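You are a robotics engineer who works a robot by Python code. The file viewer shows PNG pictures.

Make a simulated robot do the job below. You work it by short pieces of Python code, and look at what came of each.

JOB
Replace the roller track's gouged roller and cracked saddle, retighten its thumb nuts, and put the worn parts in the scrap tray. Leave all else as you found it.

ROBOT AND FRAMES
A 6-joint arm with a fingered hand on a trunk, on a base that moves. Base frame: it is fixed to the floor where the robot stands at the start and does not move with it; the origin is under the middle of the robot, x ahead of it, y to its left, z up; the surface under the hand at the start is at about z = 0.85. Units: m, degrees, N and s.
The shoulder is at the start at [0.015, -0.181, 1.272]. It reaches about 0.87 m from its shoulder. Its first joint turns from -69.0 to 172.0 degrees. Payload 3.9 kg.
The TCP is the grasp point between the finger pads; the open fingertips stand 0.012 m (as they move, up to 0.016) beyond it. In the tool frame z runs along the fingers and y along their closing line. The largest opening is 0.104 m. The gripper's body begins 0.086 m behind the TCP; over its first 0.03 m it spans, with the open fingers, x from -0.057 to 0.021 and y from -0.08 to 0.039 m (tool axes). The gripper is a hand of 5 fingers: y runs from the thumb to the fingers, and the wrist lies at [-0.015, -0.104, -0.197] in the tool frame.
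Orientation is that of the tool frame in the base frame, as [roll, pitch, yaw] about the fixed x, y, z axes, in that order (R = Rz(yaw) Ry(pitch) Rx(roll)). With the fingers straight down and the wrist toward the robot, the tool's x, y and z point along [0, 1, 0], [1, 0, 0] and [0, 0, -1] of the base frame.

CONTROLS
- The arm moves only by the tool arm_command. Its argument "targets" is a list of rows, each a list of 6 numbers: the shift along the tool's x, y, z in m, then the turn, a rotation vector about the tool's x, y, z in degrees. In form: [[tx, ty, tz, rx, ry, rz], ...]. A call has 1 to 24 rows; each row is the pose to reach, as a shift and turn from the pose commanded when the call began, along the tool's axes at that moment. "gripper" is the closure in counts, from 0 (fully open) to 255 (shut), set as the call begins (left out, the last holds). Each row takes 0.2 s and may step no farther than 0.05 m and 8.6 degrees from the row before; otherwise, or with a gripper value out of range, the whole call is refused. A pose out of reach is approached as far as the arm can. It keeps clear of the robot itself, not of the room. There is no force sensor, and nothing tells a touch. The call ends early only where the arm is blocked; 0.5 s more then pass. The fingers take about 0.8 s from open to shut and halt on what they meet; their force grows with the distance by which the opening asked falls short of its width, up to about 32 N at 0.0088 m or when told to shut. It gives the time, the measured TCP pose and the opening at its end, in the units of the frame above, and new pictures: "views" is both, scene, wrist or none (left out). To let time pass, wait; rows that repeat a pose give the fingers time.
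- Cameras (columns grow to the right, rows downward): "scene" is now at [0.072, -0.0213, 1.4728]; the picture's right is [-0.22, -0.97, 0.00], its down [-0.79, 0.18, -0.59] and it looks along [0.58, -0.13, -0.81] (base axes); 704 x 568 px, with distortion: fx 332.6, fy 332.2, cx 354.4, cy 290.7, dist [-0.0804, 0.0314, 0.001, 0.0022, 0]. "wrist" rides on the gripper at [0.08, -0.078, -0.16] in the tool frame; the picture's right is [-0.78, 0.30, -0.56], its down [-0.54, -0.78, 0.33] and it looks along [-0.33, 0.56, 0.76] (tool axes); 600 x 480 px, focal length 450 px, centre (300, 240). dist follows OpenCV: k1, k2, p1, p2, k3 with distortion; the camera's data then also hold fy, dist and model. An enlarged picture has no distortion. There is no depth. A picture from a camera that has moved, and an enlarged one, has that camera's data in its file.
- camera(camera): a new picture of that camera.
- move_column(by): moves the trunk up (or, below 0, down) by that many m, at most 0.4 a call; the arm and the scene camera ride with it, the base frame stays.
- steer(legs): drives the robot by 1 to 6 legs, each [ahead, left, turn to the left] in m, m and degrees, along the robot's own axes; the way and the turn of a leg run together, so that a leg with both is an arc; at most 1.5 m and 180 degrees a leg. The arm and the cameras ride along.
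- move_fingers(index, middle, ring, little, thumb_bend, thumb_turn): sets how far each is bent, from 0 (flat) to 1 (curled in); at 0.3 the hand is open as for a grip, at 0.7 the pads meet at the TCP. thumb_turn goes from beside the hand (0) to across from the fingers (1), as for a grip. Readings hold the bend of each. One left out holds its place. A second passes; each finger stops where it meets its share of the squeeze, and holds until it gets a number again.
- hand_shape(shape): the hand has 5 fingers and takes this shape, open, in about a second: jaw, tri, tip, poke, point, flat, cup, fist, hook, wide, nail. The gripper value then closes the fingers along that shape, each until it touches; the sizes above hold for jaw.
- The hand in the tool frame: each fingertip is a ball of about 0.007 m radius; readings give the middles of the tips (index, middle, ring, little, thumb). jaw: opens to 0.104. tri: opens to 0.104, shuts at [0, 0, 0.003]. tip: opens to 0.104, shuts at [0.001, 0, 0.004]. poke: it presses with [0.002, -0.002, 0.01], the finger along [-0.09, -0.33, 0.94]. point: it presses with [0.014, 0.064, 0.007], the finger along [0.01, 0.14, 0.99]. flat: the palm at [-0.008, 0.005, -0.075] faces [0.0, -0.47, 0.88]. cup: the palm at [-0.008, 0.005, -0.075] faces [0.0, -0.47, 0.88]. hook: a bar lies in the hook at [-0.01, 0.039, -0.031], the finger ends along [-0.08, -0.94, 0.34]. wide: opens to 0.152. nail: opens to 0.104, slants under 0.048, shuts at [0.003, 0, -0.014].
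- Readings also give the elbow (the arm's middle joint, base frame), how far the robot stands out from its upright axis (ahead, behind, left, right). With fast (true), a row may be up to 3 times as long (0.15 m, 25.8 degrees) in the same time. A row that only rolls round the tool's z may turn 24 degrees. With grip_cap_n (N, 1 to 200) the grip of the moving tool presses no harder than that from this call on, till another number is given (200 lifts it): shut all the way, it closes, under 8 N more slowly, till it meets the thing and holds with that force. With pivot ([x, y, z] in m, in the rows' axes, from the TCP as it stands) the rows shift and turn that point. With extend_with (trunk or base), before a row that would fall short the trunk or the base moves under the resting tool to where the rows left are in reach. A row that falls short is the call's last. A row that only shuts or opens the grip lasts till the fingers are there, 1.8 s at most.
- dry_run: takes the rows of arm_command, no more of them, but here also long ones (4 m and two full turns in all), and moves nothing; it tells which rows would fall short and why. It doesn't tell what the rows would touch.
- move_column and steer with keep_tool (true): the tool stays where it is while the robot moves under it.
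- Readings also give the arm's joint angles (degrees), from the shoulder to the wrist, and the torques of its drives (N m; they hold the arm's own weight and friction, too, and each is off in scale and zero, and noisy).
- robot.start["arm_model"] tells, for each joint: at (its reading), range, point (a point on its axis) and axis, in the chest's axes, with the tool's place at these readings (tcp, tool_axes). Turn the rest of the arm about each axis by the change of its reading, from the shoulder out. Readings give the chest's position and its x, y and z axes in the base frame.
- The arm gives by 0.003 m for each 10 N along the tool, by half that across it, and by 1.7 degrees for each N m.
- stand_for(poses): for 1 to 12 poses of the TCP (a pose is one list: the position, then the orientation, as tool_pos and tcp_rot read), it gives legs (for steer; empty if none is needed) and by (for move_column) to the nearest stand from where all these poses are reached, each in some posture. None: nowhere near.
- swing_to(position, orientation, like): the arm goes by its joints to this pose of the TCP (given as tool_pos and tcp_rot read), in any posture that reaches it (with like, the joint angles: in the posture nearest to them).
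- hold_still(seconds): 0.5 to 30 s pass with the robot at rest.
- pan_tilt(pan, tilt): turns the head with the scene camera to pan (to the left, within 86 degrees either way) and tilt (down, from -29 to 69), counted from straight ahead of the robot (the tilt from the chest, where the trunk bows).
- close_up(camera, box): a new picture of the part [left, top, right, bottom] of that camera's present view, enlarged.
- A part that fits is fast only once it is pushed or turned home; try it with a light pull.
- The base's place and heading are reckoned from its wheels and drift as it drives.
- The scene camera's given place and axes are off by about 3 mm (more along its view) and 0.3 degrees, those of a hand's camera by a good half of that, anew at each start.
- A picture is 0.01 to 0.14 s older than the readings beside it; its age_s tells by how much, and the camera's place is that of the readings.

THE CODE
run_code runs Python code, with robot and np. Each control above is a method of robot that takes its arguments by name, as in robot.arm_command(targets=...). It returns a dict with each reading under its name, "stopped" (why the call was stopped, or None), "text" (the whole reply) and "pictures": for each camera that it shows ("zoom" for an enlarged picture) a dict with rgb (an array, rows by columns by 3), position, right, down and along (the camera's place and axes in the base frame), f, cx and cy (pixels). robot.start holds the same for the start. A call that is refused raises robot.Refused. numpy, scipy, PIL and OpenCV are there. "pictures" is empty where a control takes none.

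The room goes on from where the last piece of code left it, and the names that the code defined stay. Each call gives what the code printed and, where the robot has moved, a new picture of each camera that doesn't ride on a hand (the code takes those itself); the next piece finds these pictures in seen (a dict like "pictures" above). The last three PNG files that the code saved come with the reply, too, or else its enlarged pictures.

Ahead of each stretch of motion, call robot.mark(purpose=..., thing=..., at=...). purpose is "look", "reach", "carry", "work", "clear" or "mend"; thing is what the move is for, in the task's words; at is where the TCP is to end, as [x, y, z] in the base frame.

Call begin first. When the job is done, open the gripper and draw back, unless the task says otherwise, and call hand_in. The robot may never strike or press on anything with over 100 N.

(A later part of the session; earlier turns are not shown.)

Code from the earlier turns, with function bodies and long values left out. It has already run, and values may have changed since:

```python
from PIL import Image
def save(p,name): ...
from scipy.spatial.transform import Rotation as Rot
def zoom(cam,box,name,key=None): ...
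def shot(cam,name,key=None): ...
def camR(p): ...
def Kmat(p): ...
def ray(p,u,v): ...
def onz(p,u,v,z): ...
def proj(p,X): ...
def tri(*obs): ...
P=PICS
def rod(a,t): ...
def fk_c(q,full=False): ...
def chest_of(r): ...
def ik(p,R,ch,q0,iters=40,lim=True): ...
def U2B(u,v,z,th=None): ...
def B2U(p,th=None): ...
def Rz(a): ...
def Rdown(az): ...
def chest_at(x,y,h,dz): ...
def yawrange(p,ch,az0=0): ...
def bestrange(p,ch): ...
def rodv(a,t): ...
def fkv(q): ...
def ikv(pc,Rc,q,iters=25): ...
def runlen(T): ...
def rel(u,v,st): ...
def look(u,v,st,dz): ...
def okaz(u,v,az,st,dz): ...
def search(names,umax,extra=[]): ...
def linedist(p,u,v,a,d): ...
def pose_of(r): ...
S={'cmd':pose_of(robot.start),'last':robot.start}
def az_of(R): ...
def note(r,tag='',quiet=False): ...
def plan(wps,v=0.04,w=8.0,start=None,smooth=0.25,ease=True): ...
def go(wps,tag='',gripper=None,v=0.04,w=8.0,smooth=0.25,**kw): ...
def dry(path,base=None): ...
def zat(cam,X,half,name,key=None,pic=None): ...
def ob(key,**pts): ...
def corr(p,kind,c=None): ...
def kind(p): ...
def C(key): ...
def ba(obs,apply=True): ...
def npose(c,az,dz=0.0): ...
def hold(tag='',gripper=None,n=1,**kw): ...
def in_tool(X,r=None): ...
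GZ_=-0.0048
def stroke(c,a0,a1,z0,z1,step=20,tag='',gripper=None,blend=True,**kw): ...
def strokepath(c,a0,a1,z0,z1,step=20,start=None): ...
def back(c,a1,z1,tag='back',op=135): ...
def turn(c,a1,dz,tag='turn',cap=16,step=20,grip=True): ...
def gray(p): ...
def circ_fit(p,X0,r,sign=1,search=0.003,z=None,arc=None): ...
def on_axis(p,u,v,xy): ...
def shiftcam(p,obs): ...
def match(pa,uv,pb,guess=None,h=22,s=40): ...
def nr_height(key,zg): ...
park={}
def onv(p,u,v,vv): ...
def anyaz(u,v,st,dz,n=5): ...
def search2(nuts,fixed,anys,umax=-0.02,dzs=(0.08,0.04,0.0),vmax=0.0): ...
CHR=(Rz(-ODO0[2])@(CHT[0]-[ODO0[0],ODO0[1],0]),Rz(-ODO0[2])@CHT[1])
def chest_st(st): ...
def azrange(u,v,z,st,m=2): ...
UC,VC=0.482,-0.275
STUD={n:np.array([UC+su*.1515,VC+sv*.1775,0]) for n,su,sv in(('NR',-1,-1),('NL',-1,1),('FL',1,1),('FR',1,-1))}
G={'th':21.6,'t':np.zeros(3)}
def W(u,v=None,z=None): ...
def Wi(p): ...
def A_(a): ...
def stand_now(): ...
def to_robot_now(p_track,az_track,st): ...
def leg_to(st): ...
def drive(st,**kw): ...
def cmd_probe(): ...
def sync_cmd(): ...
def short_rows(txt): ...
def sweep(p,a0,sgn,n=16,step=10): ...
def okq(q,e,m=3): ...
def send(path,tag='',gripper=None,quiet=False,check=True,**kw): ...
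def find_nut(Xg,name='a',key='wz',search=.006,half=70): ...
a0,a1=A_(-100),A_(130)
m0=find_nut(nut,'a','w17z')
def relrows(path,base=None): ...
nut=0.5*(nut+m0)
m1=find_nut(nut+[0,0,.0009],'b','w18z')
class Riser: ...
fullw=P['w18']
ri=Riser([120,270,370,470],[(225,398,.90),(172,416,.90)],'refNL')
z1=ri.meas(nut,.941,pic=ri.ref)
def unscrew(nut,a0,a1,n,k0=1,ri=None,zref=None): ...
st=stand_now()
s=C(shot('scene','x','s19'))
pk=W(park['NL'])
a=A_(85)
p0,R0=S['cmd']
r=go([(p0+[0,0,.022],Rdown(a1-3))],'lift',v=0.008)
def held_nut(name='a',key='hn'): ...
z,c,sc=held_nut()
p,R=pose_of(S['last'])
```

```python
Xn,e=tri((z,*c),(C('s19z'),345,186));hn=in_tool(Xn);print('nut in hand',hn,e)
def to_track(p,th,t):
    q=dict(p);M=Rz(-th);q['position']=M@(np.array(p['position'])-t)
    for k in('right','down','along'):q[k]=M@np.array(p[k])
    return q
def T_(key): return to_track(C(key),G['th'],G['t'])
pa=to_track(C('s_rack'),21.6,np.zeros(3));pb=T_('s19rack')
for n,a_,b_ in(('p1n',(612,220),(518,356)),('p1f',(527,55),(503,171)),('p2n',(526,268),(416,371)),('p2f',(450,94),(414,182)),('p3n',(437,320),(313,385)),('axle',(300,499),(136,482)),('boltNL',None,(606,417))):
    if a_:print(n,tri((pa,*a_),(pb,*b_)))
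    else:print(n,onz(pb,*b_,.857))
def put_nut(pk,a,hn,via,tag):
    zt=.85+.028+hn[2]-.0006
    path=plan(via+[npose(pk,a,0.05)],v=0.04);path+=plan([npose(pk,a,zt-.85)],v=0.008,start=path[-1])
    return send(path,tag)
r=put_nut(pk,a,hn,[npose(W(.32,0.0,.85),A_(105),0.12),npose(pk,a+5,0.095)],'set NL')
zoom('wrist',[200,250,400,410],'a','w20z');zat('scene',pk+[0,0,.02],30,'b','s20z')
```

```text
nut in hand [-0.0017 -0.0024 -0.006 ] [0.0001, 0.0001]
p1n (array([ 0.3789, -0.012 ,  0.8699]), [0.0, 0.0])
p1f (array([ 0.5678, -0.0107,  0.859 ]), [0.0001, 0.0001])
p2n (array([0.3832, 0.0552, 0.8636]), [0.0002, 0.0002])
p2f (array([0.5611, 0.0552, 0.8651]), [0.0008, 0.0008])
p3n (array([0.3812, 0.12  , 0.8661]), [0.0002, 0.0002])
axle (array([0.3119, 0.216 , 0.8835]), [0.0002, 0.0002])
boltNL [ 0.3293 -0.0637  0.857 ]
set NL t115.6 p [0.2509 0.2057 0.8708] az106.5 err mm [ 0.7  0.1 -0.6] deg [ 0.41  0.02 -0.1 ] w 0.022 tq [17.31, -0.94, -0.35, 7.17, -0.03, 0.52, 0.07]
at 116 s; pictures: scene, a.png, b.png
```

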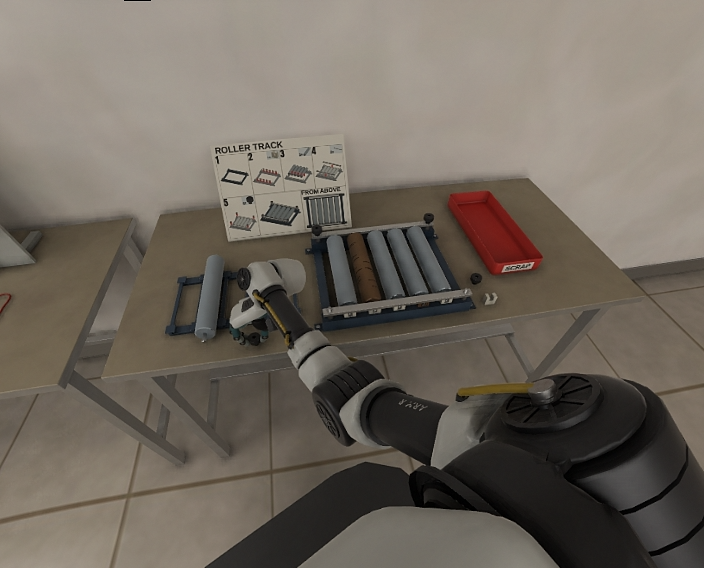

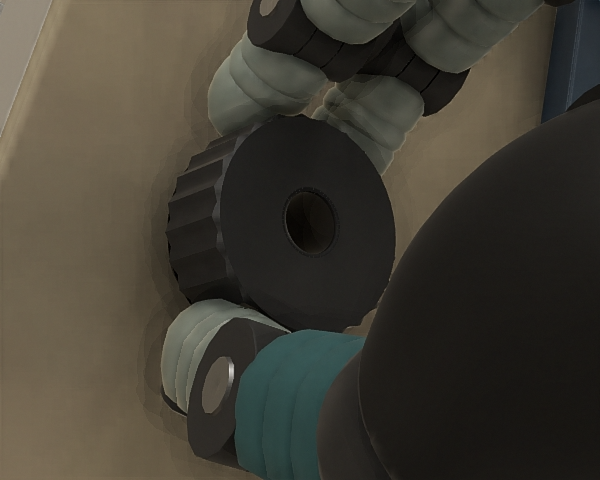

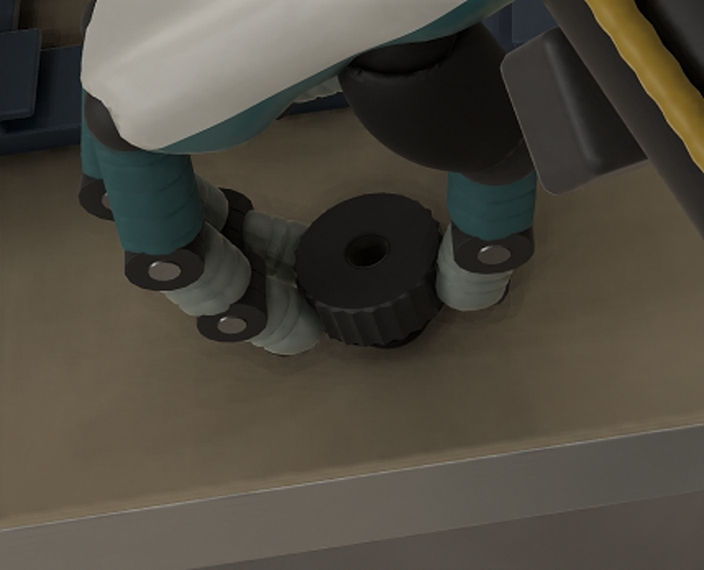

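```python
robot.mark(purpose='clear',thing='near left thumb nut',at=(pk+[0,0,.13]).tolist())
p0,R0=S['cmd']
path=[S['cmd']]+plan([(p0+[0,0,.065],R0),(W(.31,.04,.985),Rdown(A_(90)))],v=0.03)
r=send(path,'up',gripper=130)
s=C(shot('scene','x','s21'))
zat('scene',W(.34,-.24,.91),40,'a','s21n',s);zat('scene',W(.62,-.24,.91),40,'b','s21f',s)
zoom('wrist',[0,0,600,480],'c','w21')
```

```text
up t118.3 p [0.2764 0.1516 0.9844] az111.5 err mm [ 1.5  0.1 -0.6] deg [ 0.22 -0.02 -0.1 ] w 0.0512 tq [16.92, 1.1, -0.34, 6.68, 0.09, 0.37, 0.11]
at 118 s; pictures: scene, a.png, b.png, c.png
```

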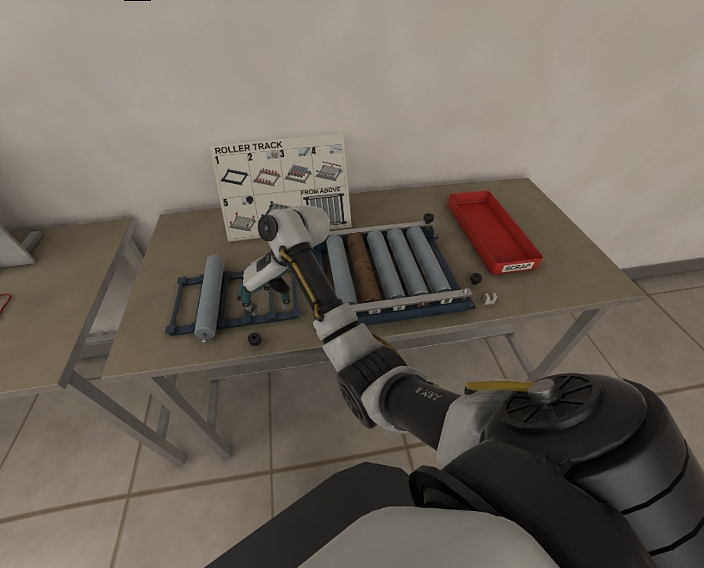

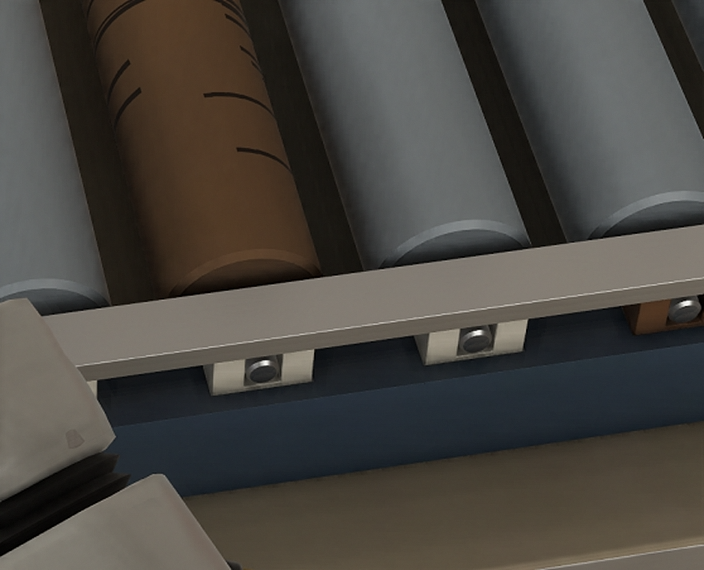

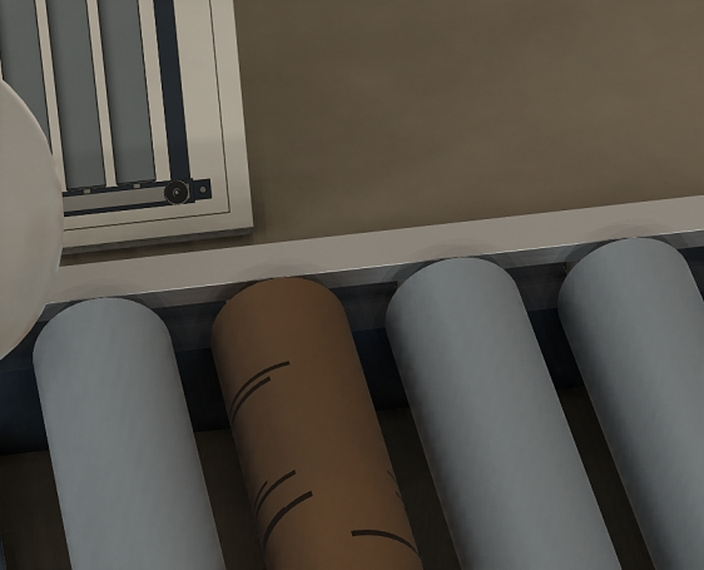

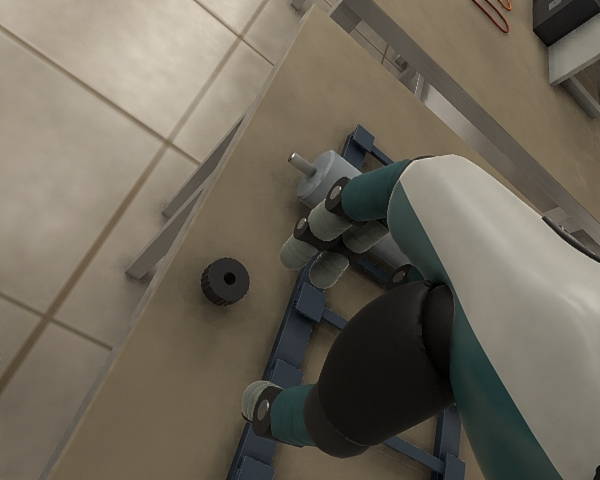

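```python
from PIL import ImageDraw
def overlay(pt,curves,name,col=(255,255,0)):
    im=Image.fromarray(pt['rgb']).convert('RGB');d=ImageDraw.Draw(im)
    for cv in curves:
        cv=np.atleast_2d(cv);uv=np.atleast_2d(proj(pt,cv))
        if len(uv)==1:d.ellipse([uv[0,0]-2,uv[0,1]-2,uv[0,0]+2,uv[0,1]+2],outline=(255,0,0))
        else:d.line([tuple(x) for x in uv],fill=col,width=1)
    im.save(name+'.png')
def ucirc(u,v,z,r):a=np.linspace(0,2*np.pi,60);return np.c_[0*a+u,v+r*np.cos(a),z+r*np.sin(a)]
def zcirc(u,v,z,r):a=np.linspace(0,2*np.pi,40);return np.c_[u+r*np.cos(a),v+r*np.sin(a),0*a+z]
def rect(u0,u1,v0,v1,z):return np.array([[u0,v0,z],[u1,v0,z],[u1,v1,z],[u0,v1,z],[u0,v0,z]])
VR={i:VC+(3-i)*.065 for i in range(1,6)}
pn=T_('s21n');pf=T_('s21f')
print('saddle2 base',onz(pn,216,395,.89),onz(pn,312,381,.89),'saddle3',onz(pn,427,364,.89),onz(pn,522,350,.89))
def onu(p,u,v,uu):
    o,d=ray(p,u,v);return o+d*(uu-o[0])/d[0]
print('axles',[onu(pn,*uv,.3225) for uv in((263,372),(475,340),(684,310))])
print('bar edges',onz(pn,350,316,.9125),onz(pn,350,270,.9125),onz(pf,380,262,.9125),onz(pf,380,229,.9125))
for zc in(.899,.9):
    print([round(linedist(pn,u,v,np.array([0,VR[3],zc]),np.array([1,0,0])),4) for u,v in((281,0),(364,268),(440,0),(526,235))])
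ZA=.8995
def model(g=.0065):
    cs=[rect(.3205,.3405,VC-.1935,VC+.1935,.9125),rect(.6235,.6435,VC-.1935,VC+.1935,.9125)]
    for i in VR:cs+=[ucirc(.3405+g,VR[i],ZA,.023),ucirc(.3425+g,VR[i],ZA,.025),ucirc(.6215-g,VR[i],ZA,.025),ucirc(.3225,VR[i],ZA,.005)]
    return cs
overlay(pn,model(),'a');overlay(pf,model(),'b');overlay(T_('refNL'),model(),'c')
```

```text
saddle2 base [ 0.3218 -0.1972  0.89  ] [ 0.3219 -0.2258  0.89  ] saddle3 [ 0.3221 -0.2604  0.89  ] [ 0.3223 -0.2893  0.89  ]
axles [array([ 0.3225, -0.211 ,  0.8968]), array([ 0.3225, -0.2743,  0.8978]), array([ 0.3225, -0.3378,  0.898 ])]
bar edges [ 0.3261 -0.2366  0.9125] [ 0.343  -0.2407  0.9125] [ 0.6283 -0.2506  0.9125] [ 0.6471 -0.2544  0.9125]
[np.float64(-0.0247), np.float64(-0.0254), np.float64(0.0236), np.float64(0.0233)]
[np.float64(-0.025), np.float64(-0.0257), np.float64(0.0233), np.float64(0.0229)]
at 118 s; pictures: a.png, b.png, c.png
```

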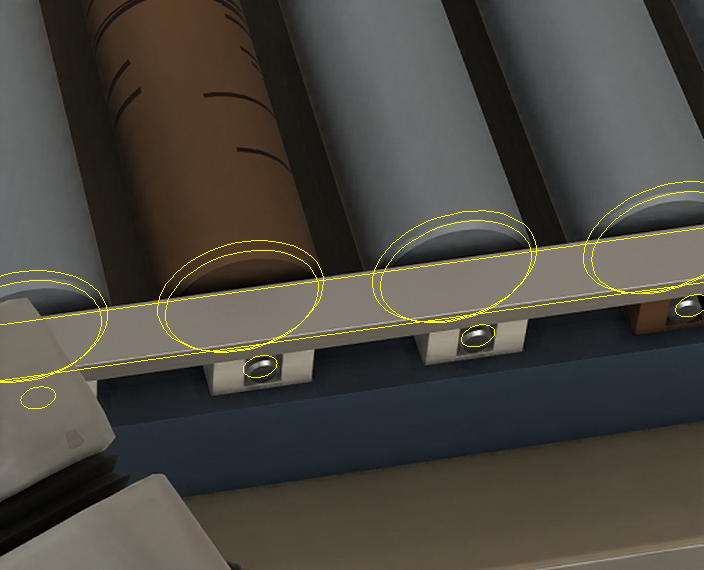

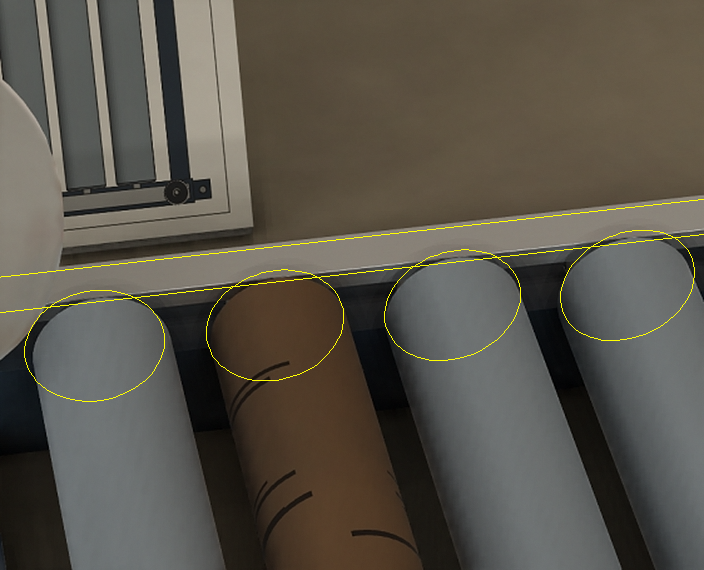

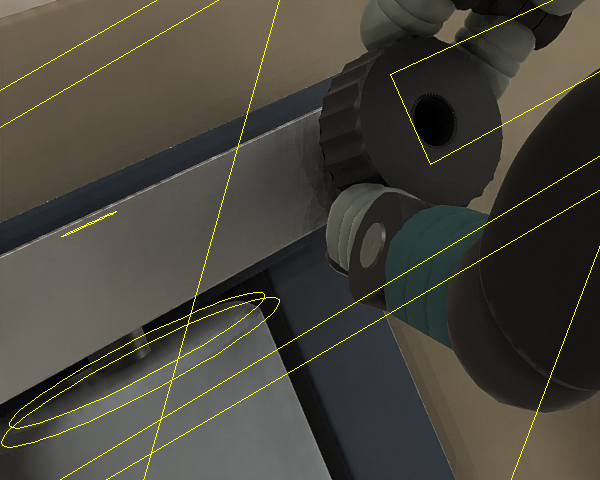

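```python
PITCH=.0635;VR={i:VC+(3-i)*PITCH for i in range(1,6)};ZA=.898;RR=.02425
def feas(stands,poses,dz=0.08,m=3):
    """stands (n,3) in track frame; poses [(u,v,z,az)] -> bool (n,len(poses))"""
    stands=np.array(stands,float);out=[]
    for u,v,z,a in poses:
        h=np.radians(stands[:,2]);du,dv=u-stands[:,0],v-stands[:,1]
        pr=np.c_[du*np.cos(h)+dv*np.sin(h),-du*np.sin(h)+dv*np.cos(h),0*h+z];ar=(a-stands[:,2]+180)%360-180
        pc=(pr-CHR[0]-[0,0,dz-.08])@CHR[1];Rc=CHR[1].T@Rot.from_euler('xyz',np.c_[0*ar+180,0*ar,90+ar],degrees=True).as_matrix()
        q0=np.tile([30,15,0,75,0,-90,0.],(len(h),1));q0[:,6]=-.9*ar
        q,e=ikv(pc,Rc,q0,25);out.append(okq(q,e,m))
    return np.array(out).T
def grid(us,vs,hs): return np.array([(u,v,h) for h in hs for u in us for v in vs])
def robust(Gd,ok,d=0.021,top=8):
    res=[]
    for i in np.where(ok)[0]:
        same=Gd[:,2]==Gd[i,2];bad=same&~ok
        dist=np.hypot(Gd[bad,0]-Gd[i,0],Gd[bad,1]-Gd[i,1]).min() if bad.any() else 1
        res.append((round(float(dist),3),Gd[i].round(3).tolist()))
    res.sort(key=lambda t:-t[0]);return res[:top]
Gd=grid(np.arange(-.26,-.019,.02),np.arange(-.74,-.4,.02),range(55,91,5))
ok=feas(Gd,[(.3305,-.307,.913,180),(.3305,-.307,.96,180)]).all(1)
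for h in range(55,91,5):print(h,robust(Gd,ok&(Gd[:,2]==h),top=2))
Gd=grid(np.arange(-.1,-.019,.02),np.arange(-.2,.041,.02),range(20,41,5))
for dz in(.08,.04,0):
    ok=feas(Gd,[(.438,-.011,.872,90),(.438,.055,.872,90),(.438,.055,.94,90),(.6335,-.243,.913,0),(.6335,-.243,.97,0)],dz).all(1)
    res=[]
    for st in Gd[ok]:
        rr=[]
        for n in('FL','FR'):
            A=np.arange(-150,151,10)+st[2]
            h=np.radians(st[2]);du,dv=STUD[n][0]-st[0],STUD[n][1]-st[1];pr=np.array([du*np.cos(h)+dv*np.sin(h),-du*np.sin(h)+dv*np.cos(h),.937])
            pc=np.tile((pr-CHR[0]-[0,0,dz-.08])@CHR[1],(len(A),1));ar=A-st[2];Rc=CHR[1].T@Rot.from_euler('xyz',np.c_[0*ar+180,0*ar,90+ar],degrees=True).as_matrix()
            q0=np.tile([30,15,0,75,0,-90,0.],(len(A),1));q0[:,6]=-.9*ar;q,e=ikv(pc,Rc,q0,20);rr.append(int(runlen(okq(q,e,2))))
        res.append((min(rr),rr,st.round(2).tolist()))
    res.sort(key=lambda t:-t[0]);print(dz,res[:6])
```

```text
55 []
60 []
65 [(0.057, [-0.08, -0.42, 65.0]), (0.057, [-0.06, -0.42, 65.0])]
70 [(0.108, [-0.08, -0.42, 70.0]), (0.108, [-0.06, -0.42, 70.0])]
75 [(0.072, [-0.06, -0.52, 75.0]), (0.063, [-0.08, -0.52, 75.0])]
80 [(0.08, [-0.1, -0.56, 80.0]), (0.08, [-0.08, -0.56, 80.0])]
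85 [(0.1, [-0.08, -0.62, 85.0]), (0.1, [-0.06, -0.62, 85.0])]
90 [(0.141, [-0.02, -0.72, 90.0]), (0.14, [-0.02, -0.74, 90.0])]
0.08 [(170, [190, 170], [-0.02, -0.1, 30.0]), (170, [200, 170], [-0.02, -0.08, 30.0]), (170, [170, 180], [-0.04, -0.14, 35.0]), (170, [180, 170], [-0.04, -0.12, 35.0]), (160, [160, 160], [-0.04, -0.12, 30.0]), (160, [200, 160], [-0.02, -0.06, 30.0])]
0.04 [(170, [170, 180], [-0.04, -0.12, 30.0]), (170, [180, 170], [-0.04, -0.1, 30.0]), (170, [180, 170], [-0.04, -0.08, 30.0]), (170, [170, 170], [-0.06, -0.12, 35.0]), (160, [160, 180], [-0.06, -0.16, 35.0]), (160, [160, 170], [-0.06, -0.14, 35.0])]
0 [(180, [190, 180], [-0.04, -0.12, 30.0]), (160, [190, 160], [-0.04, -0.06, 25.0]), (160, [160, 160], [-0.06, -0.12, 30.0]), (160, [170, 160], [-0.06, -0.1, 30.0]), (160, [160, 170], [-0.08, -0.14, 35.0]), (150, [220, 150], [-0.02, -0.0, 25.0])]
at 118 s; pictures: none, as the robot has not moved
```

```python
x0,y0,h0=S['last']['robot x, y, heading'];print(Rz(-h0)@(P['s21']['position']-[x0,y0,0]))
def segdist(a,b,c,d):
    t=np.linspace(0,1,40)[:,None];A=a+t*(b-a);B=c+t*(d-c);return np.linalg.norm(A[:,None]-B[None],axis=2).min()
def vis(st,pose,targets,pan=None,dz=.08):
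    u,v,z,a=pose;ch=chest_st(st);ch=(ch[0]+[0,0,dz-.08],ch[1]);ar=(a-st[2]+180)%360-180
    q,e=ik([u,v,z],Rdown(a),ch,[30,15,0,75,0,-90,-.9*ar],60,False);p,R,pts,_=fk_c(q,True);f=lambda x:ch[1]@x+ch[0];pts=[f(x) for x in pts];R=ch[1]@R;p=f(p)
    caps=[(pts[0],pts[1],.085),(pts[1],pts[3],.052),(pts[3],pts[5],.047),(pts[5],pts[6],.045),(pts[6],p+R@[-.015,0,-.07],.045),(p+R@[0,-.035,-.05],p+R@[0,.035,-.04],.025),(p+R@[.08,-.078,-.16],pts[6],.022)]
    if pan is None:pan=np.degrees(np.arctan2(v-st[1],u-st[0]))-st[2]
    cam=Rz(st[2])@(np.array([-.025,0,1.558+dz-.08])+Rz(pan)@[.095,0,0])+[st[0],st[1],0]
    return [round(min(segdist(cam,np.array(t),a_,b_)-r for a_,b_,r in caps),3) for t in targets]
tg=[STUD['NL']+[0,0,.925],STUD['NR']+[0,0,.925]]
for gv in(-.307,-.243):
    Gd=grid(np.arange(-.26,-.019,.02),np.arange(-.8,-.36,.02),range(65,101,5))
    ok=feas(Gd,[(.3305,gv,.913,180),(.3305,gv,.96,180)]).all(1);res=[]
    for m,st in robust(Gd,ok,top=2000):
        if m>=.035:
            w=vis(st,(.3305,gv,.935,180),tg);res.append((min(w),w,m,st))
    res.sort(key=lambda t:-t[0]);print(gv)
    for h in range(65,101,5):print('  ',[x for x in res if x[3][2]==h][:2])
tg=[STUD['FL']+[0,0,.925],STUD['FR']+[0,0,.925]]
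for st in[(-.02,-.1,30),(-.04,-.14,35),(-.02,-.25,20),(-.02,-.2,30),(-.02,-.1,15)]:print(st,[vis(st,(.6335,gv,.935,0),tg) for gv in(-.307,-.243)])
```

```text
[ 0.0592 -0.0517  1.5586]
-0.307
   [(np.float64(-0.017), [np.float64(0.059), np.float64(-0.017)], 0.04, [-0.08, -0.44, 65.0]), (np.float64(-0.018), [np.float64(0.056), np.float64(-0.018)], 0.04, [-0.14, -0.42, 65.0])]
   [(np.float64(-0.008), [np.float64(0.066), np.float64(-0.008)], 0.04, [-0.08, -0.5, 70.0]), (np.float64(-0.009), [np.float64(0.067), np.float64(-0.009)], 0.04, [-0.06, -0.5, 70.0])]
   [(np.float64(0.0), [np.float64(0.072), np.float64(0.0)], 0.04, [-0.06, -0.56, 75.0]), (np.float64(-0.005), [np.float64(0.067), np.float64(-0.005)], 0.04, [-0.12, -0.54, 75.0])]
   [(np.float64(0.009), [np.float64(0.079), np.float64(0.009)], 0.04, [-0.04, -0.62, 80.0]), (np.float64(0.009), [np.float64(0.077), np.float64(0.009)], 0.04, [-0.02, -0.62, 80.0])]
   [(np.float64(0.024), [np.float64(0.067), np.float64(0.024)], 0.04, [-0.02, -0.7, 85.0]), (np.float64(0.023), [np.float64(0.068), np.float64(0.023)], 0.04, [-0.04, -0.7, 85.0])]
   [(np.float64(0.036), [np.float64(0.057), np.float64(0.036)], 0.082, [-0.02, -0.78, 90.0]), (np.float64(0.033), [np.float64(0.059), np.float64(0.033)], 0.063, [-0.04, -0.78, 90.0])]
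   [(np.float64(0.03), [np.float64(0.054), np.float64(0.03)], 0.1, [-0.02, -0.8, 95.0]), (np.float64(0.029), [np.float64(0.056), np.float64(0.029)], 0.08, [-0.04, -0.8, 95.0])]
   [(np.float64(0.018), [np.float64(0.054), np.float64(0.018)], 0.12, [-0.02, -0.8, 100.0]), (np.float64(0.016), [np.float64(0.056), np.float64(0.016)], 0.1, [-0.04, -0.8, 100.0])]
-0.243
   [(np.float64(-0.036), [np.float64(0.046), np.float64(-0.036)], 0.04, [-0.12, -0.36, 65.0]), (np.float64(-0.038), [np.float64(0.045), np.float64(-0.038)], 0.04, [-0.1, -0.36, 65.0])]
   [(np.float64(-0.03), [np.float64(0.053), np.float64(-0.03)], 0.04, [-0.12, -0.42, 70.0]), (np.float64(-0.031), [np.float64(0.049), np.float64(-0.031)], 0.04, [-0.16, -0.4, 70.0])]
   [(np.float64(-0.023), [np.float64(0.051), np.float64(-0.023)], 0.04, [-0.12, -0.48, 75.0]), (np.float64(-0.023), [np.float64(0.049), np.float64(-0.023)], 0.04, [-0.1, -0.48, 75.0])]
   [(np.float64(-0.008), [np.float64(0.038), np.float64(-0.008)], 0.04, [-0.06, -0.56, 80.0]), (np.float64(-0.008), [np.float64(0.037), np.float64(-0.008)], 0.04, [-0.04, -0.56, 80.0])]
   [(np.float64(0.008), [np.float64(0.027), np.float64(0.008)], 0.04, [-0.02, -0.64, 85.0]), (np.float64(0.001), [np.float64(0.029), np.float64(0.001)], 0.057, [-0.02, -0.62, 85.0])]
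   [(np.float64(0.018), [np.float64(0.02), np.float64(0.018)], 0.057, [-0.02, -0.72, 90.0]), (np.float64(0.015), [np.float64(0.021), np.float64(0.015)], 0.072, [-0.02, -0.7, 90.0])]
   [(np.float64(0.015), [np.float64(0.018), np.float64(0.015)], 0.045, [-0.02, -0.74, 95.0]), (np.float64(0.014), [np.float64(0.02), np.float64(0.014)], 0.04, [-0.04, -0.74, 95.0])]
   [(np.float64(0.009), [np.float64(0.016), np.float64(0.009)], 0.045, [-0.02, -0.76, 100.0]), (np.float64(0.003), [np.float64(0.017), np.float64(0.003)], 0.057, [-0.02, -0.74, 100.0])]
(-0.02, -0.1, 30) [[np.float64(0.071), np.float64(-0.034)], [np.float64(0.06), np.float64(0.016)]]
(-0.04, -0.14, 35) [[np.float64(0.071), np.float64(-0.034)], [np.float64(0.057), np.float64(0.018)]]
(-0.02, -0.25, 20) [[np.float64(0.087), np.float64(0.013)], [np.float64(0.044), np.float64(0.062)]]
(-0.02, -0.2, 30) [[np.float64(0.084), np.float64(-0.009)], [np.float64(0.048), np.float64(0.045)]]
(-0.02, -0.1, 15) [[np.float64(0.093), np.float64(-0.014)], [np.float64(0.061), np.float64(0.038)]]
at 118 s; pictures: none, as the robot has not moved
```

```python
stT1=(-.08,-.48,72)
print(azrange(.3305,-.307,.913,stT1),azrange(.3305,-.307,.96,stT1))
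robot.mark(purpose='reach',thing='near bar',at=W(.3305,-.307,.913).tolist())
r=drive(stT1);print(sync_cmd())
r=note(robot.pan_tilt(pan=-50,tilt=52))
s=C(shot('scene','x','s22'))
for n in('FL','FR'):
    z=C(zat('scene',W(STUD[n]+[0,0,.92]),30,'x','s22'+n,s))
    c,sc=circ_fit(z,W(STUD[n]+[0,0,.94]),.004,search=.02);print(n,c,sc,Wi(onz(z,*c,.94))-STUD[n])
z=zat('scene',W(STUD['NL']+[0,0,.90]),30,'a','s22NL',s);print(proj(C(z),W(STUD['NL']+[0,0,.926])))
z=zat('scene',W(.335,-.30,.90),50,'b','s22m',s)
```

```text
[(-8, 92), (132, 192)] [(-13, 57), (152, 192)]
drive t122.3 p [0.2329 0.0838 0.9846] az158.6 err mm [-3.2 -1.2 -0.4] deg [0.13 0.06 0.2 ] w 0.0512 tq [16.01, 1.27, -0.61, 6.81, 0.01, 0.48, 0.07] 
leg [-0.214 -0.433 47.   ] now [-0.0766 -0.4796 71.8   ] [0.616, 0.325, 0.287, 0.307] None
[-0.0008 -0.0007  0.0017]
 t123.5 p [0.2332 0.0838 0.9848] az158.5 err mm [ 1.1  0.7 -1.5] deg [ 0.13  0.06 -0.1 ] w 0.0512 tq [16.74, 0.73, -0.56, 6.78, -0.03, 0.43, 0.06] 
FL [374.0824 215.9444] 0.4001813497909327 [ 0.0058 -0.0038  0.94  ]
FR [388.1467 215.5576] 0.39156689611462486 [ 0.0038 -0.0039  0.94  ]
[325.7407 208.2385]
at 123 s; pictures: scene, x.png, a.png, b.png
```

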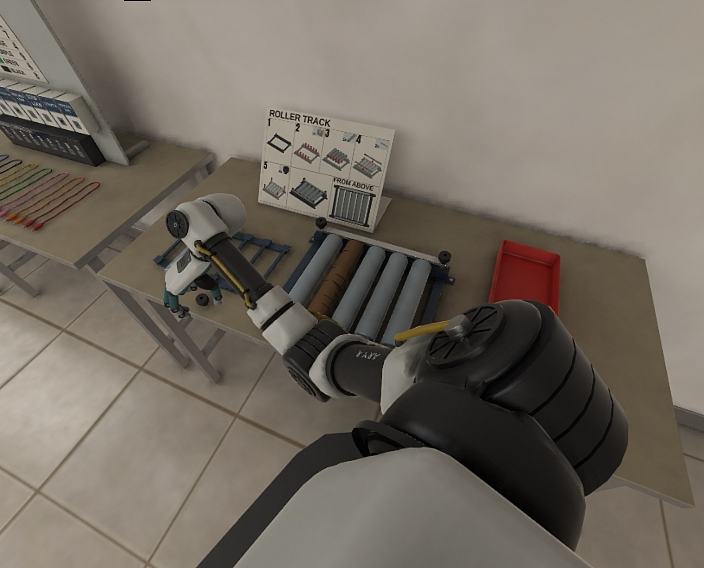

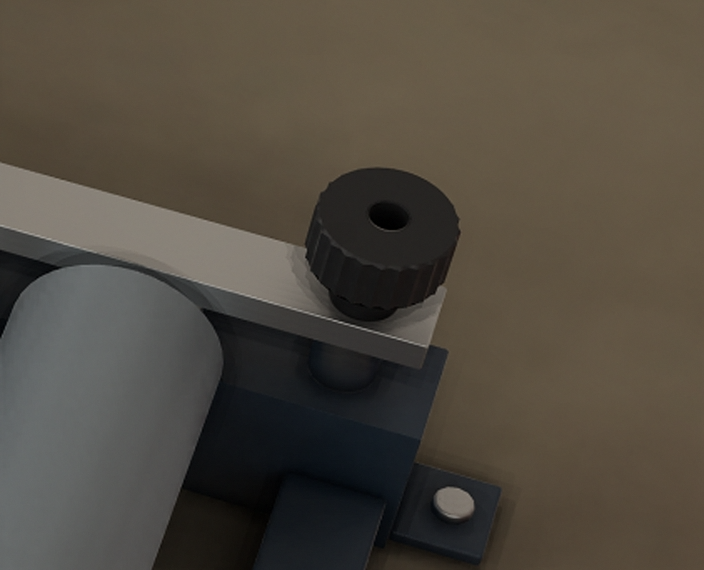

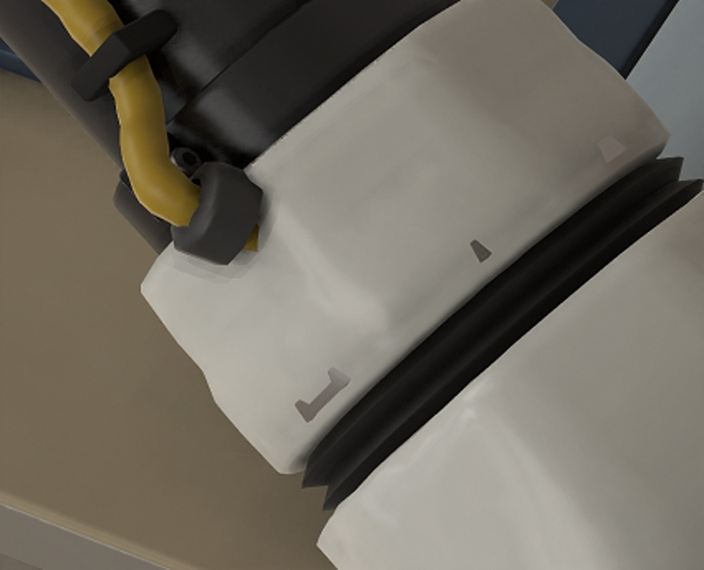

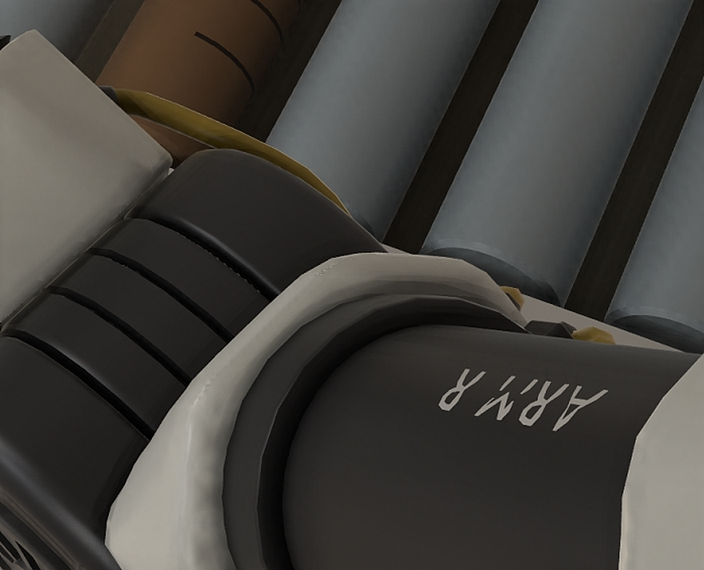

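```python
def refit(pairs,rot=True):
    """pairs: (track point, measured odometry point)"""
    A=np.array([p[0][:2] for p in pairs],float);B=np.array([p[1][:2] for p in pairs],float);a,b=A.mean(0),B.mean(0)
    if rot:
        H=(A-a).T@(B-b);G['th']=np.degrees(np.arctan2(H[0,1]-H[1,0],H[0,0]+H[1,1]))
    G['t']=np.r_[b-(Rz(G['th'])[:2,:2]@a),0]
    print('th %.2f'%G['th'],'t',G['t'],'res mm',[((Wi(np.r_[q,0])[:2]-p)*1e3).round(1).tolist() for p,q in zip(A,B)])
refit([(STUD['FL'],W(STUD['FL']+[.0058-.0008,-.0038,0])),(STUD['FR'],W(STUD['FR']+[.0038-.0014,-.0039,0]))])
G['th']=21.6+0.7*(G['th']-21.6);refit([((STUD['FL']+STUD['FR'])/2,Rz(21.6)@((STUD['FL']+STUD['FR'])/2+[.0014+.0037,-.0003-.0038,0]))],False)
GV=VC-PITCH/2
def tp(u,v,z,a): return W(u,v,z),Rdown(A_(a))
print(Wi(S['cmd'][0]),az_of(S['cmd'][1])-G['th'])
r=go([tp(.29,-.16,.98,165),tp(.3305,GV,.952,180)],'above bar',gripper=165)
print(r['fingertips'],r['joint angles'])
shot('wrist','x','w23');z=zoom('wrist',[150,240,400,440],'a','w23z')
def model(g=.0062,bars=True):
    cs=[rect(.3205,.3405,VC-.1935,VC+.1935,.9125)] if bars else []
    for i in VR:cs+=[ucirc(.3425+g,VR[i],ZA,RR)]
    return cs
def overlay(pt,curves,name,col=(255,255,0)):
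    im=Image.fromarray(pt['rgb']).convert('RGB');d=ImageDraw.Draw(im)
    for cv in curves:
        cv=np.atleast_2d(cv)
        if len(cv)>1:cv=np.concatenate([np.linspace(a,b,12 if np.linalg.norm(a-b)>.02 else 2) for a,b in zip(cv,cv[1:])])
        ok=((cv-pt['position'])@np.array(pt['along']))>0.03;uv=np.atleast_2d(proj(pt,cv))
        if len(uv)==1:d.ellipse([uv[0,0]-2,uv[0,1]-2,uv[0,0]+2,uv[0,1]+2],outline=(255,0,0))
        else:
            for i in range(len(uv)-1):
                if ok[i] and ok[i+1] and np.abs(uv[i:i+2]).max()<5000:d.line([tuple(uv[i]),tuple(uv[i+1])],fill=col,width=1)
    im.save(name+'.png')
overlay(T_('w23z'),model(),'b')
zat('scene',W(.335,-.30,.92),45,'x','s23m');overlay(T_('s23m'),model(),'c')
```

```text
th 21.18 t [0.0065 0.0031 0.    ] res mm [[0.0, 0.1], [0.0, -0.1]]
th 21.31 t [0.0064 0.0016 0.    ] res mm [[-0.0, 0.0]]
[ 0.2399 -0.0061  0.9863] 137.2938283075059
above bar t126.2 p [ 0.4273 -0.1641  0.9522] az-158.8 err mm [ 1.6 -0.   0.2] deg [ 0.23  0.52 -0.1 ] w 0.0378 tq [7.51, 10.25, -0.33, 3.41, 0.01, 0.04, 0.06] 
[[0.0088, 0.0257, 0.0037], [-0.0082, 0.0259, 0.0034], [-0.0254, -0.0068, -0.0565], [-0.0356, -0.008, -0.0604], [0.0005, -0.026, 0.0028]] [-5.9, 57.3, 0.0, 113.2, 94.7, -94.0, -84.8]
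at 126 s; pictures: scene, b.png, x.png, c.png
```

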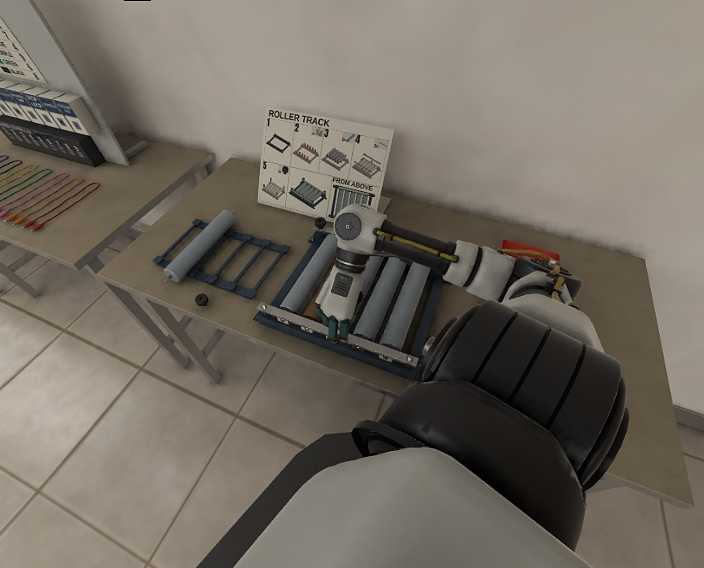

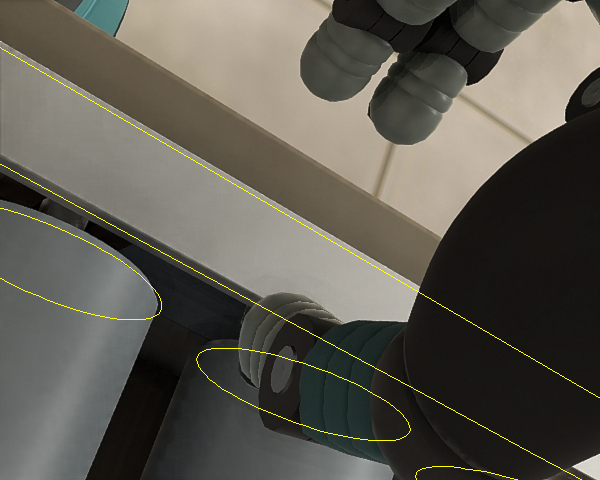

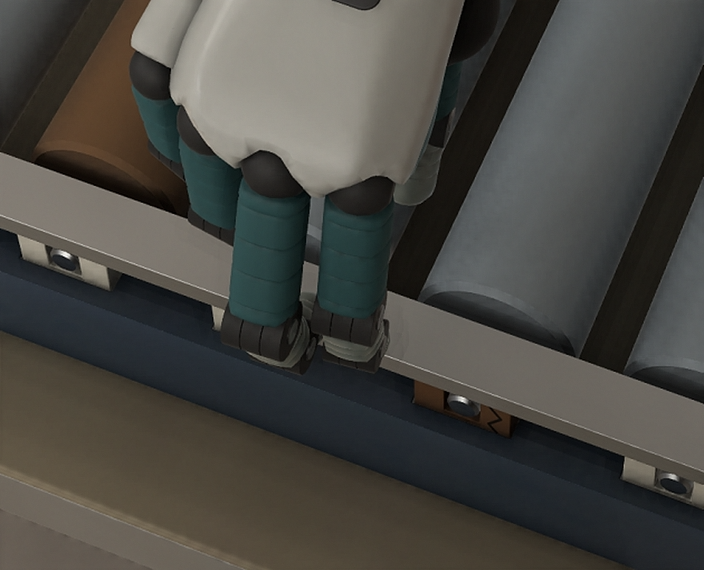

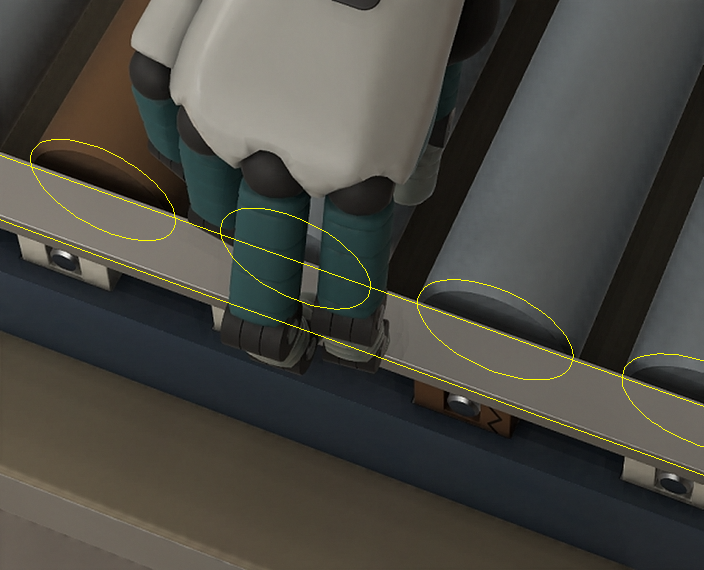

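```python
G['t']+=Rz(G['th'])@[-.001,-.0007,0]
r=go([tp(.3295,GV,.925,180),tp(.3295,GV,.9122,180)],'at bar',v=0.012)
print(Wi(r['tool_pos']),r['fingertips'])
z=zoom('wrist',[150,240,400,440],'a','w24z');overlay(T_('w24z'),model(),'a')
zat('scene',W(.335,-.30,.91),30,'b','s24m')
```

```text
at bar t127.7 p [ 0.4239 -0.164   0.9103] az-158.7 err mm [-0.2  1.5 -1.9] deg [ 0.3   0.33 -0.01] w 0.038 tq [7.13, 9.78, -0.51, 4.22, 0.03, -0.13, 0.03] 
[ 0.3298 -0.3053  0.9103] [[0.0088, 0.0257, 0.0037], [-0.0082, 0.0259, 0.0034], [-0.0254, -0.0068, -0.0565], [-0.0356, -0.008, -0.0604], [0.0005, -0.026, 0.0028]]
at 128 s; pictures: scene, a.png, b.png
```

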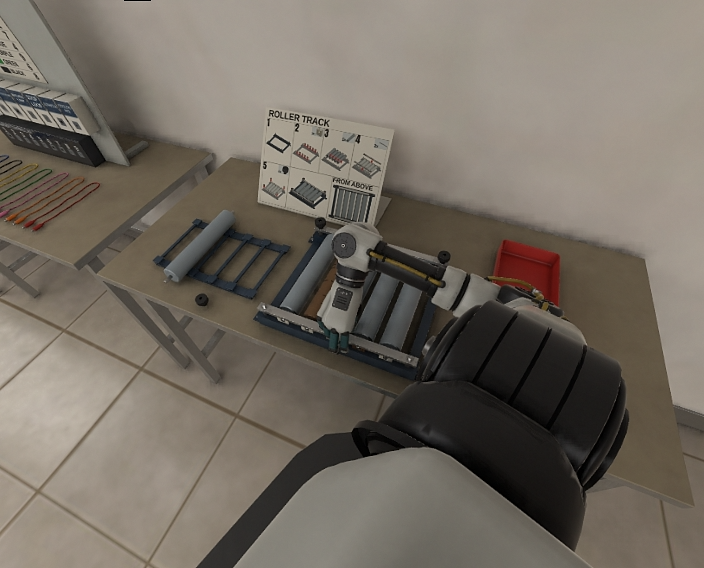

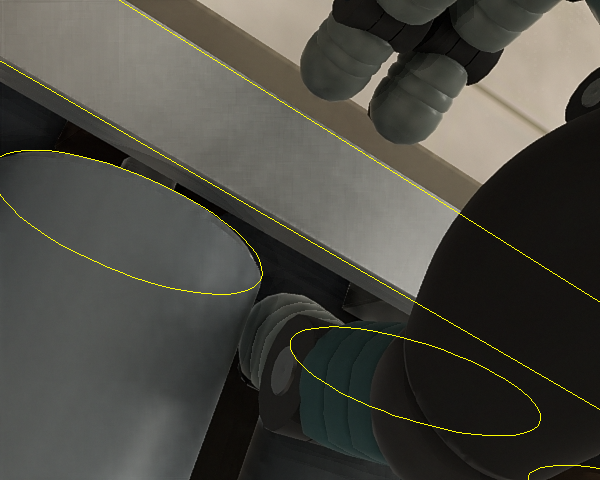

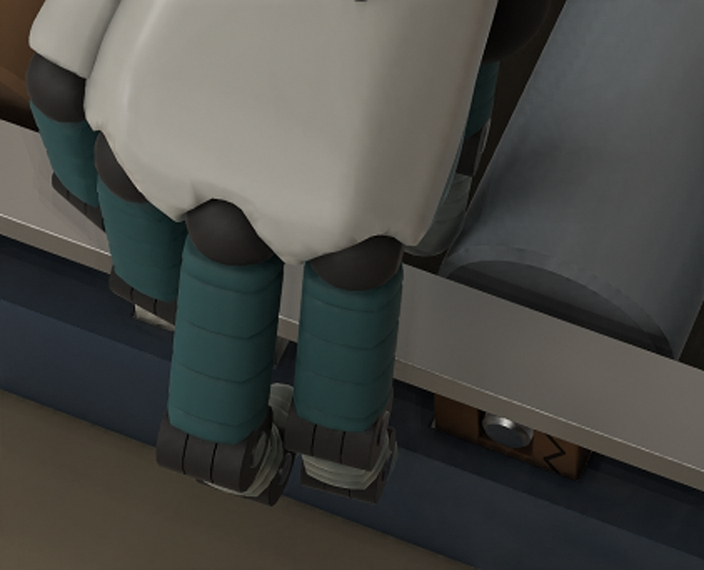

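```python
r=go([tp(.3300,GV-.0005,.9146,180)],'level');print(Wi(r['tool_pos']))
r=hold('grip',gripper=255,grip_cap_n=22);print(r['fingertips'],Wi(r['tool_pos']))
z=zoom('wrist',[150,240,400,440],'a','w25z');overlay(T_('w25z'),model(),'a')
s=C(shot('scene','x','s25'))
zat('scene',W(STUD['NL']+[0,0,.915]),30,'b','s25L',s);zat('scene',W(STUD['NR']+[0,0,.915]),30,'c','s25R',s)
GRIP0=pose_of(r)
```

```text
level t128.3 p [ 0.4249 -0.164   0.9122] az-158.8 err mm [ 0.1  1.8 -2.4] deg [ 0.23  0.52 -0.1 ] w 0.038 tq [6.5, 10.48, -0.56, 4.53, 0.18, 0.11, 0.07] 
[ 0.3307 -0.3057  0.9122]
grip t129.9 p [ 0.4251 -0.1639  0.912 ] az-158.7 err mm [ 0.3  1.9 -2.6] deg [ 0.13  0.48 -0.01] w 0.0156 tq [7.96, 10.59, -0.26, 3.99, -0.12, 0.29, 0.01] 
[[0.0078, 0.0131, 0.0037], [-0.0086, 0.0134, 0.0031], [-0.0254, -0.007, -0.0583], [-0.0354, -0.0076, -0.0634], [0.0008, -0.0168, 0.0023]] [ 0.331  -0.3056  0.912 ]
at 130 s; pictures: scene, x.png, b.png, c.png
```

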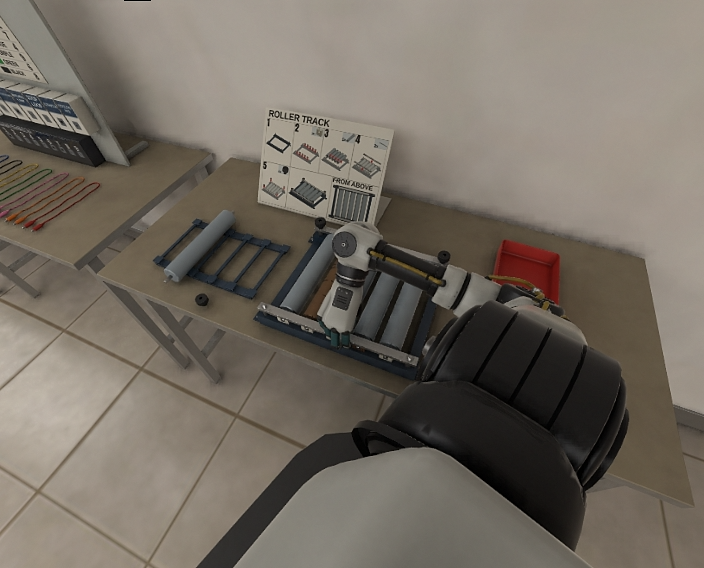

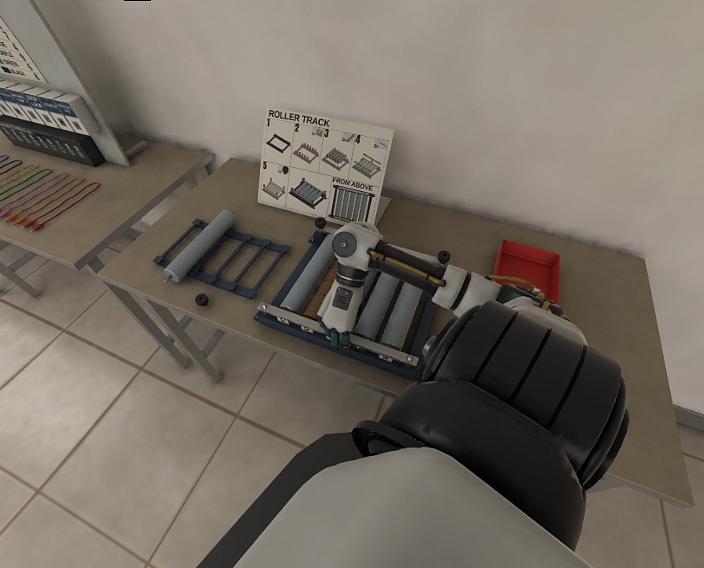

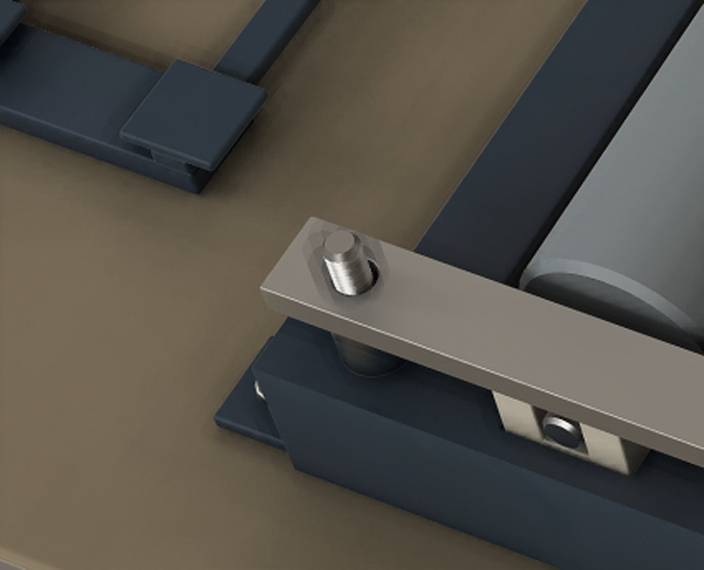

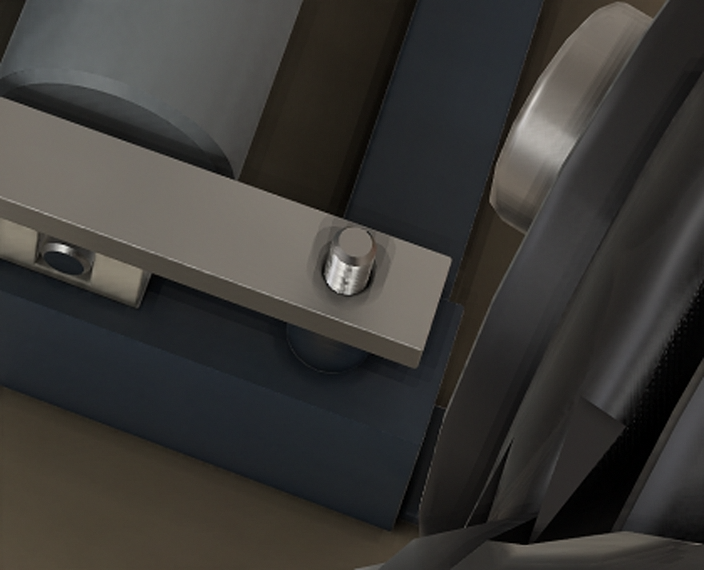

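```python
robot.mark(purpose='carry',thing='near bar',at=W(.438,.055,.875).tolist())
p0,R0=S['cmd']
r=go([(p0+[0,0,.009],R0)],'lift1',v=0.003);print(r['fingertips'],Wi(r['tool_pos']))
z=zoom('wrist',[150,240,400,440],'a','w26z')
s=C(robot.camera(camera='scene')['pictures']['scene'])
zat('scene',W(STUD['NL']+[0,0,.915]),30,'b','s26L',s);zat('scene',W(STUD['NR']+[0,0,.915]),30,'c','s26R',s)
```

```text
lift1 t131.2 p [ 0.4253 -0.166   0.9218] az-158.8 err mm [ 0.5 -0.2 -1.8] deg [ 0.13  0.48 -0.11] w 0.0127 tq [6.65, 11.06, -0.38, 4.48, 0.07, -0.21, 0.09] 
[[0.0089, 0.0123, 0.0045], [-0.008, 0.0132, 0.0032], [-0.025, -0.0045, -0.0646], [-0.0362, -0.006, -0.0712], [-0.0001, -0.015, 0.0031]] [ 0.3304 -0.3077  0.9218]
at 131 s; pictures: scene, a.png, b.png, c.png
```

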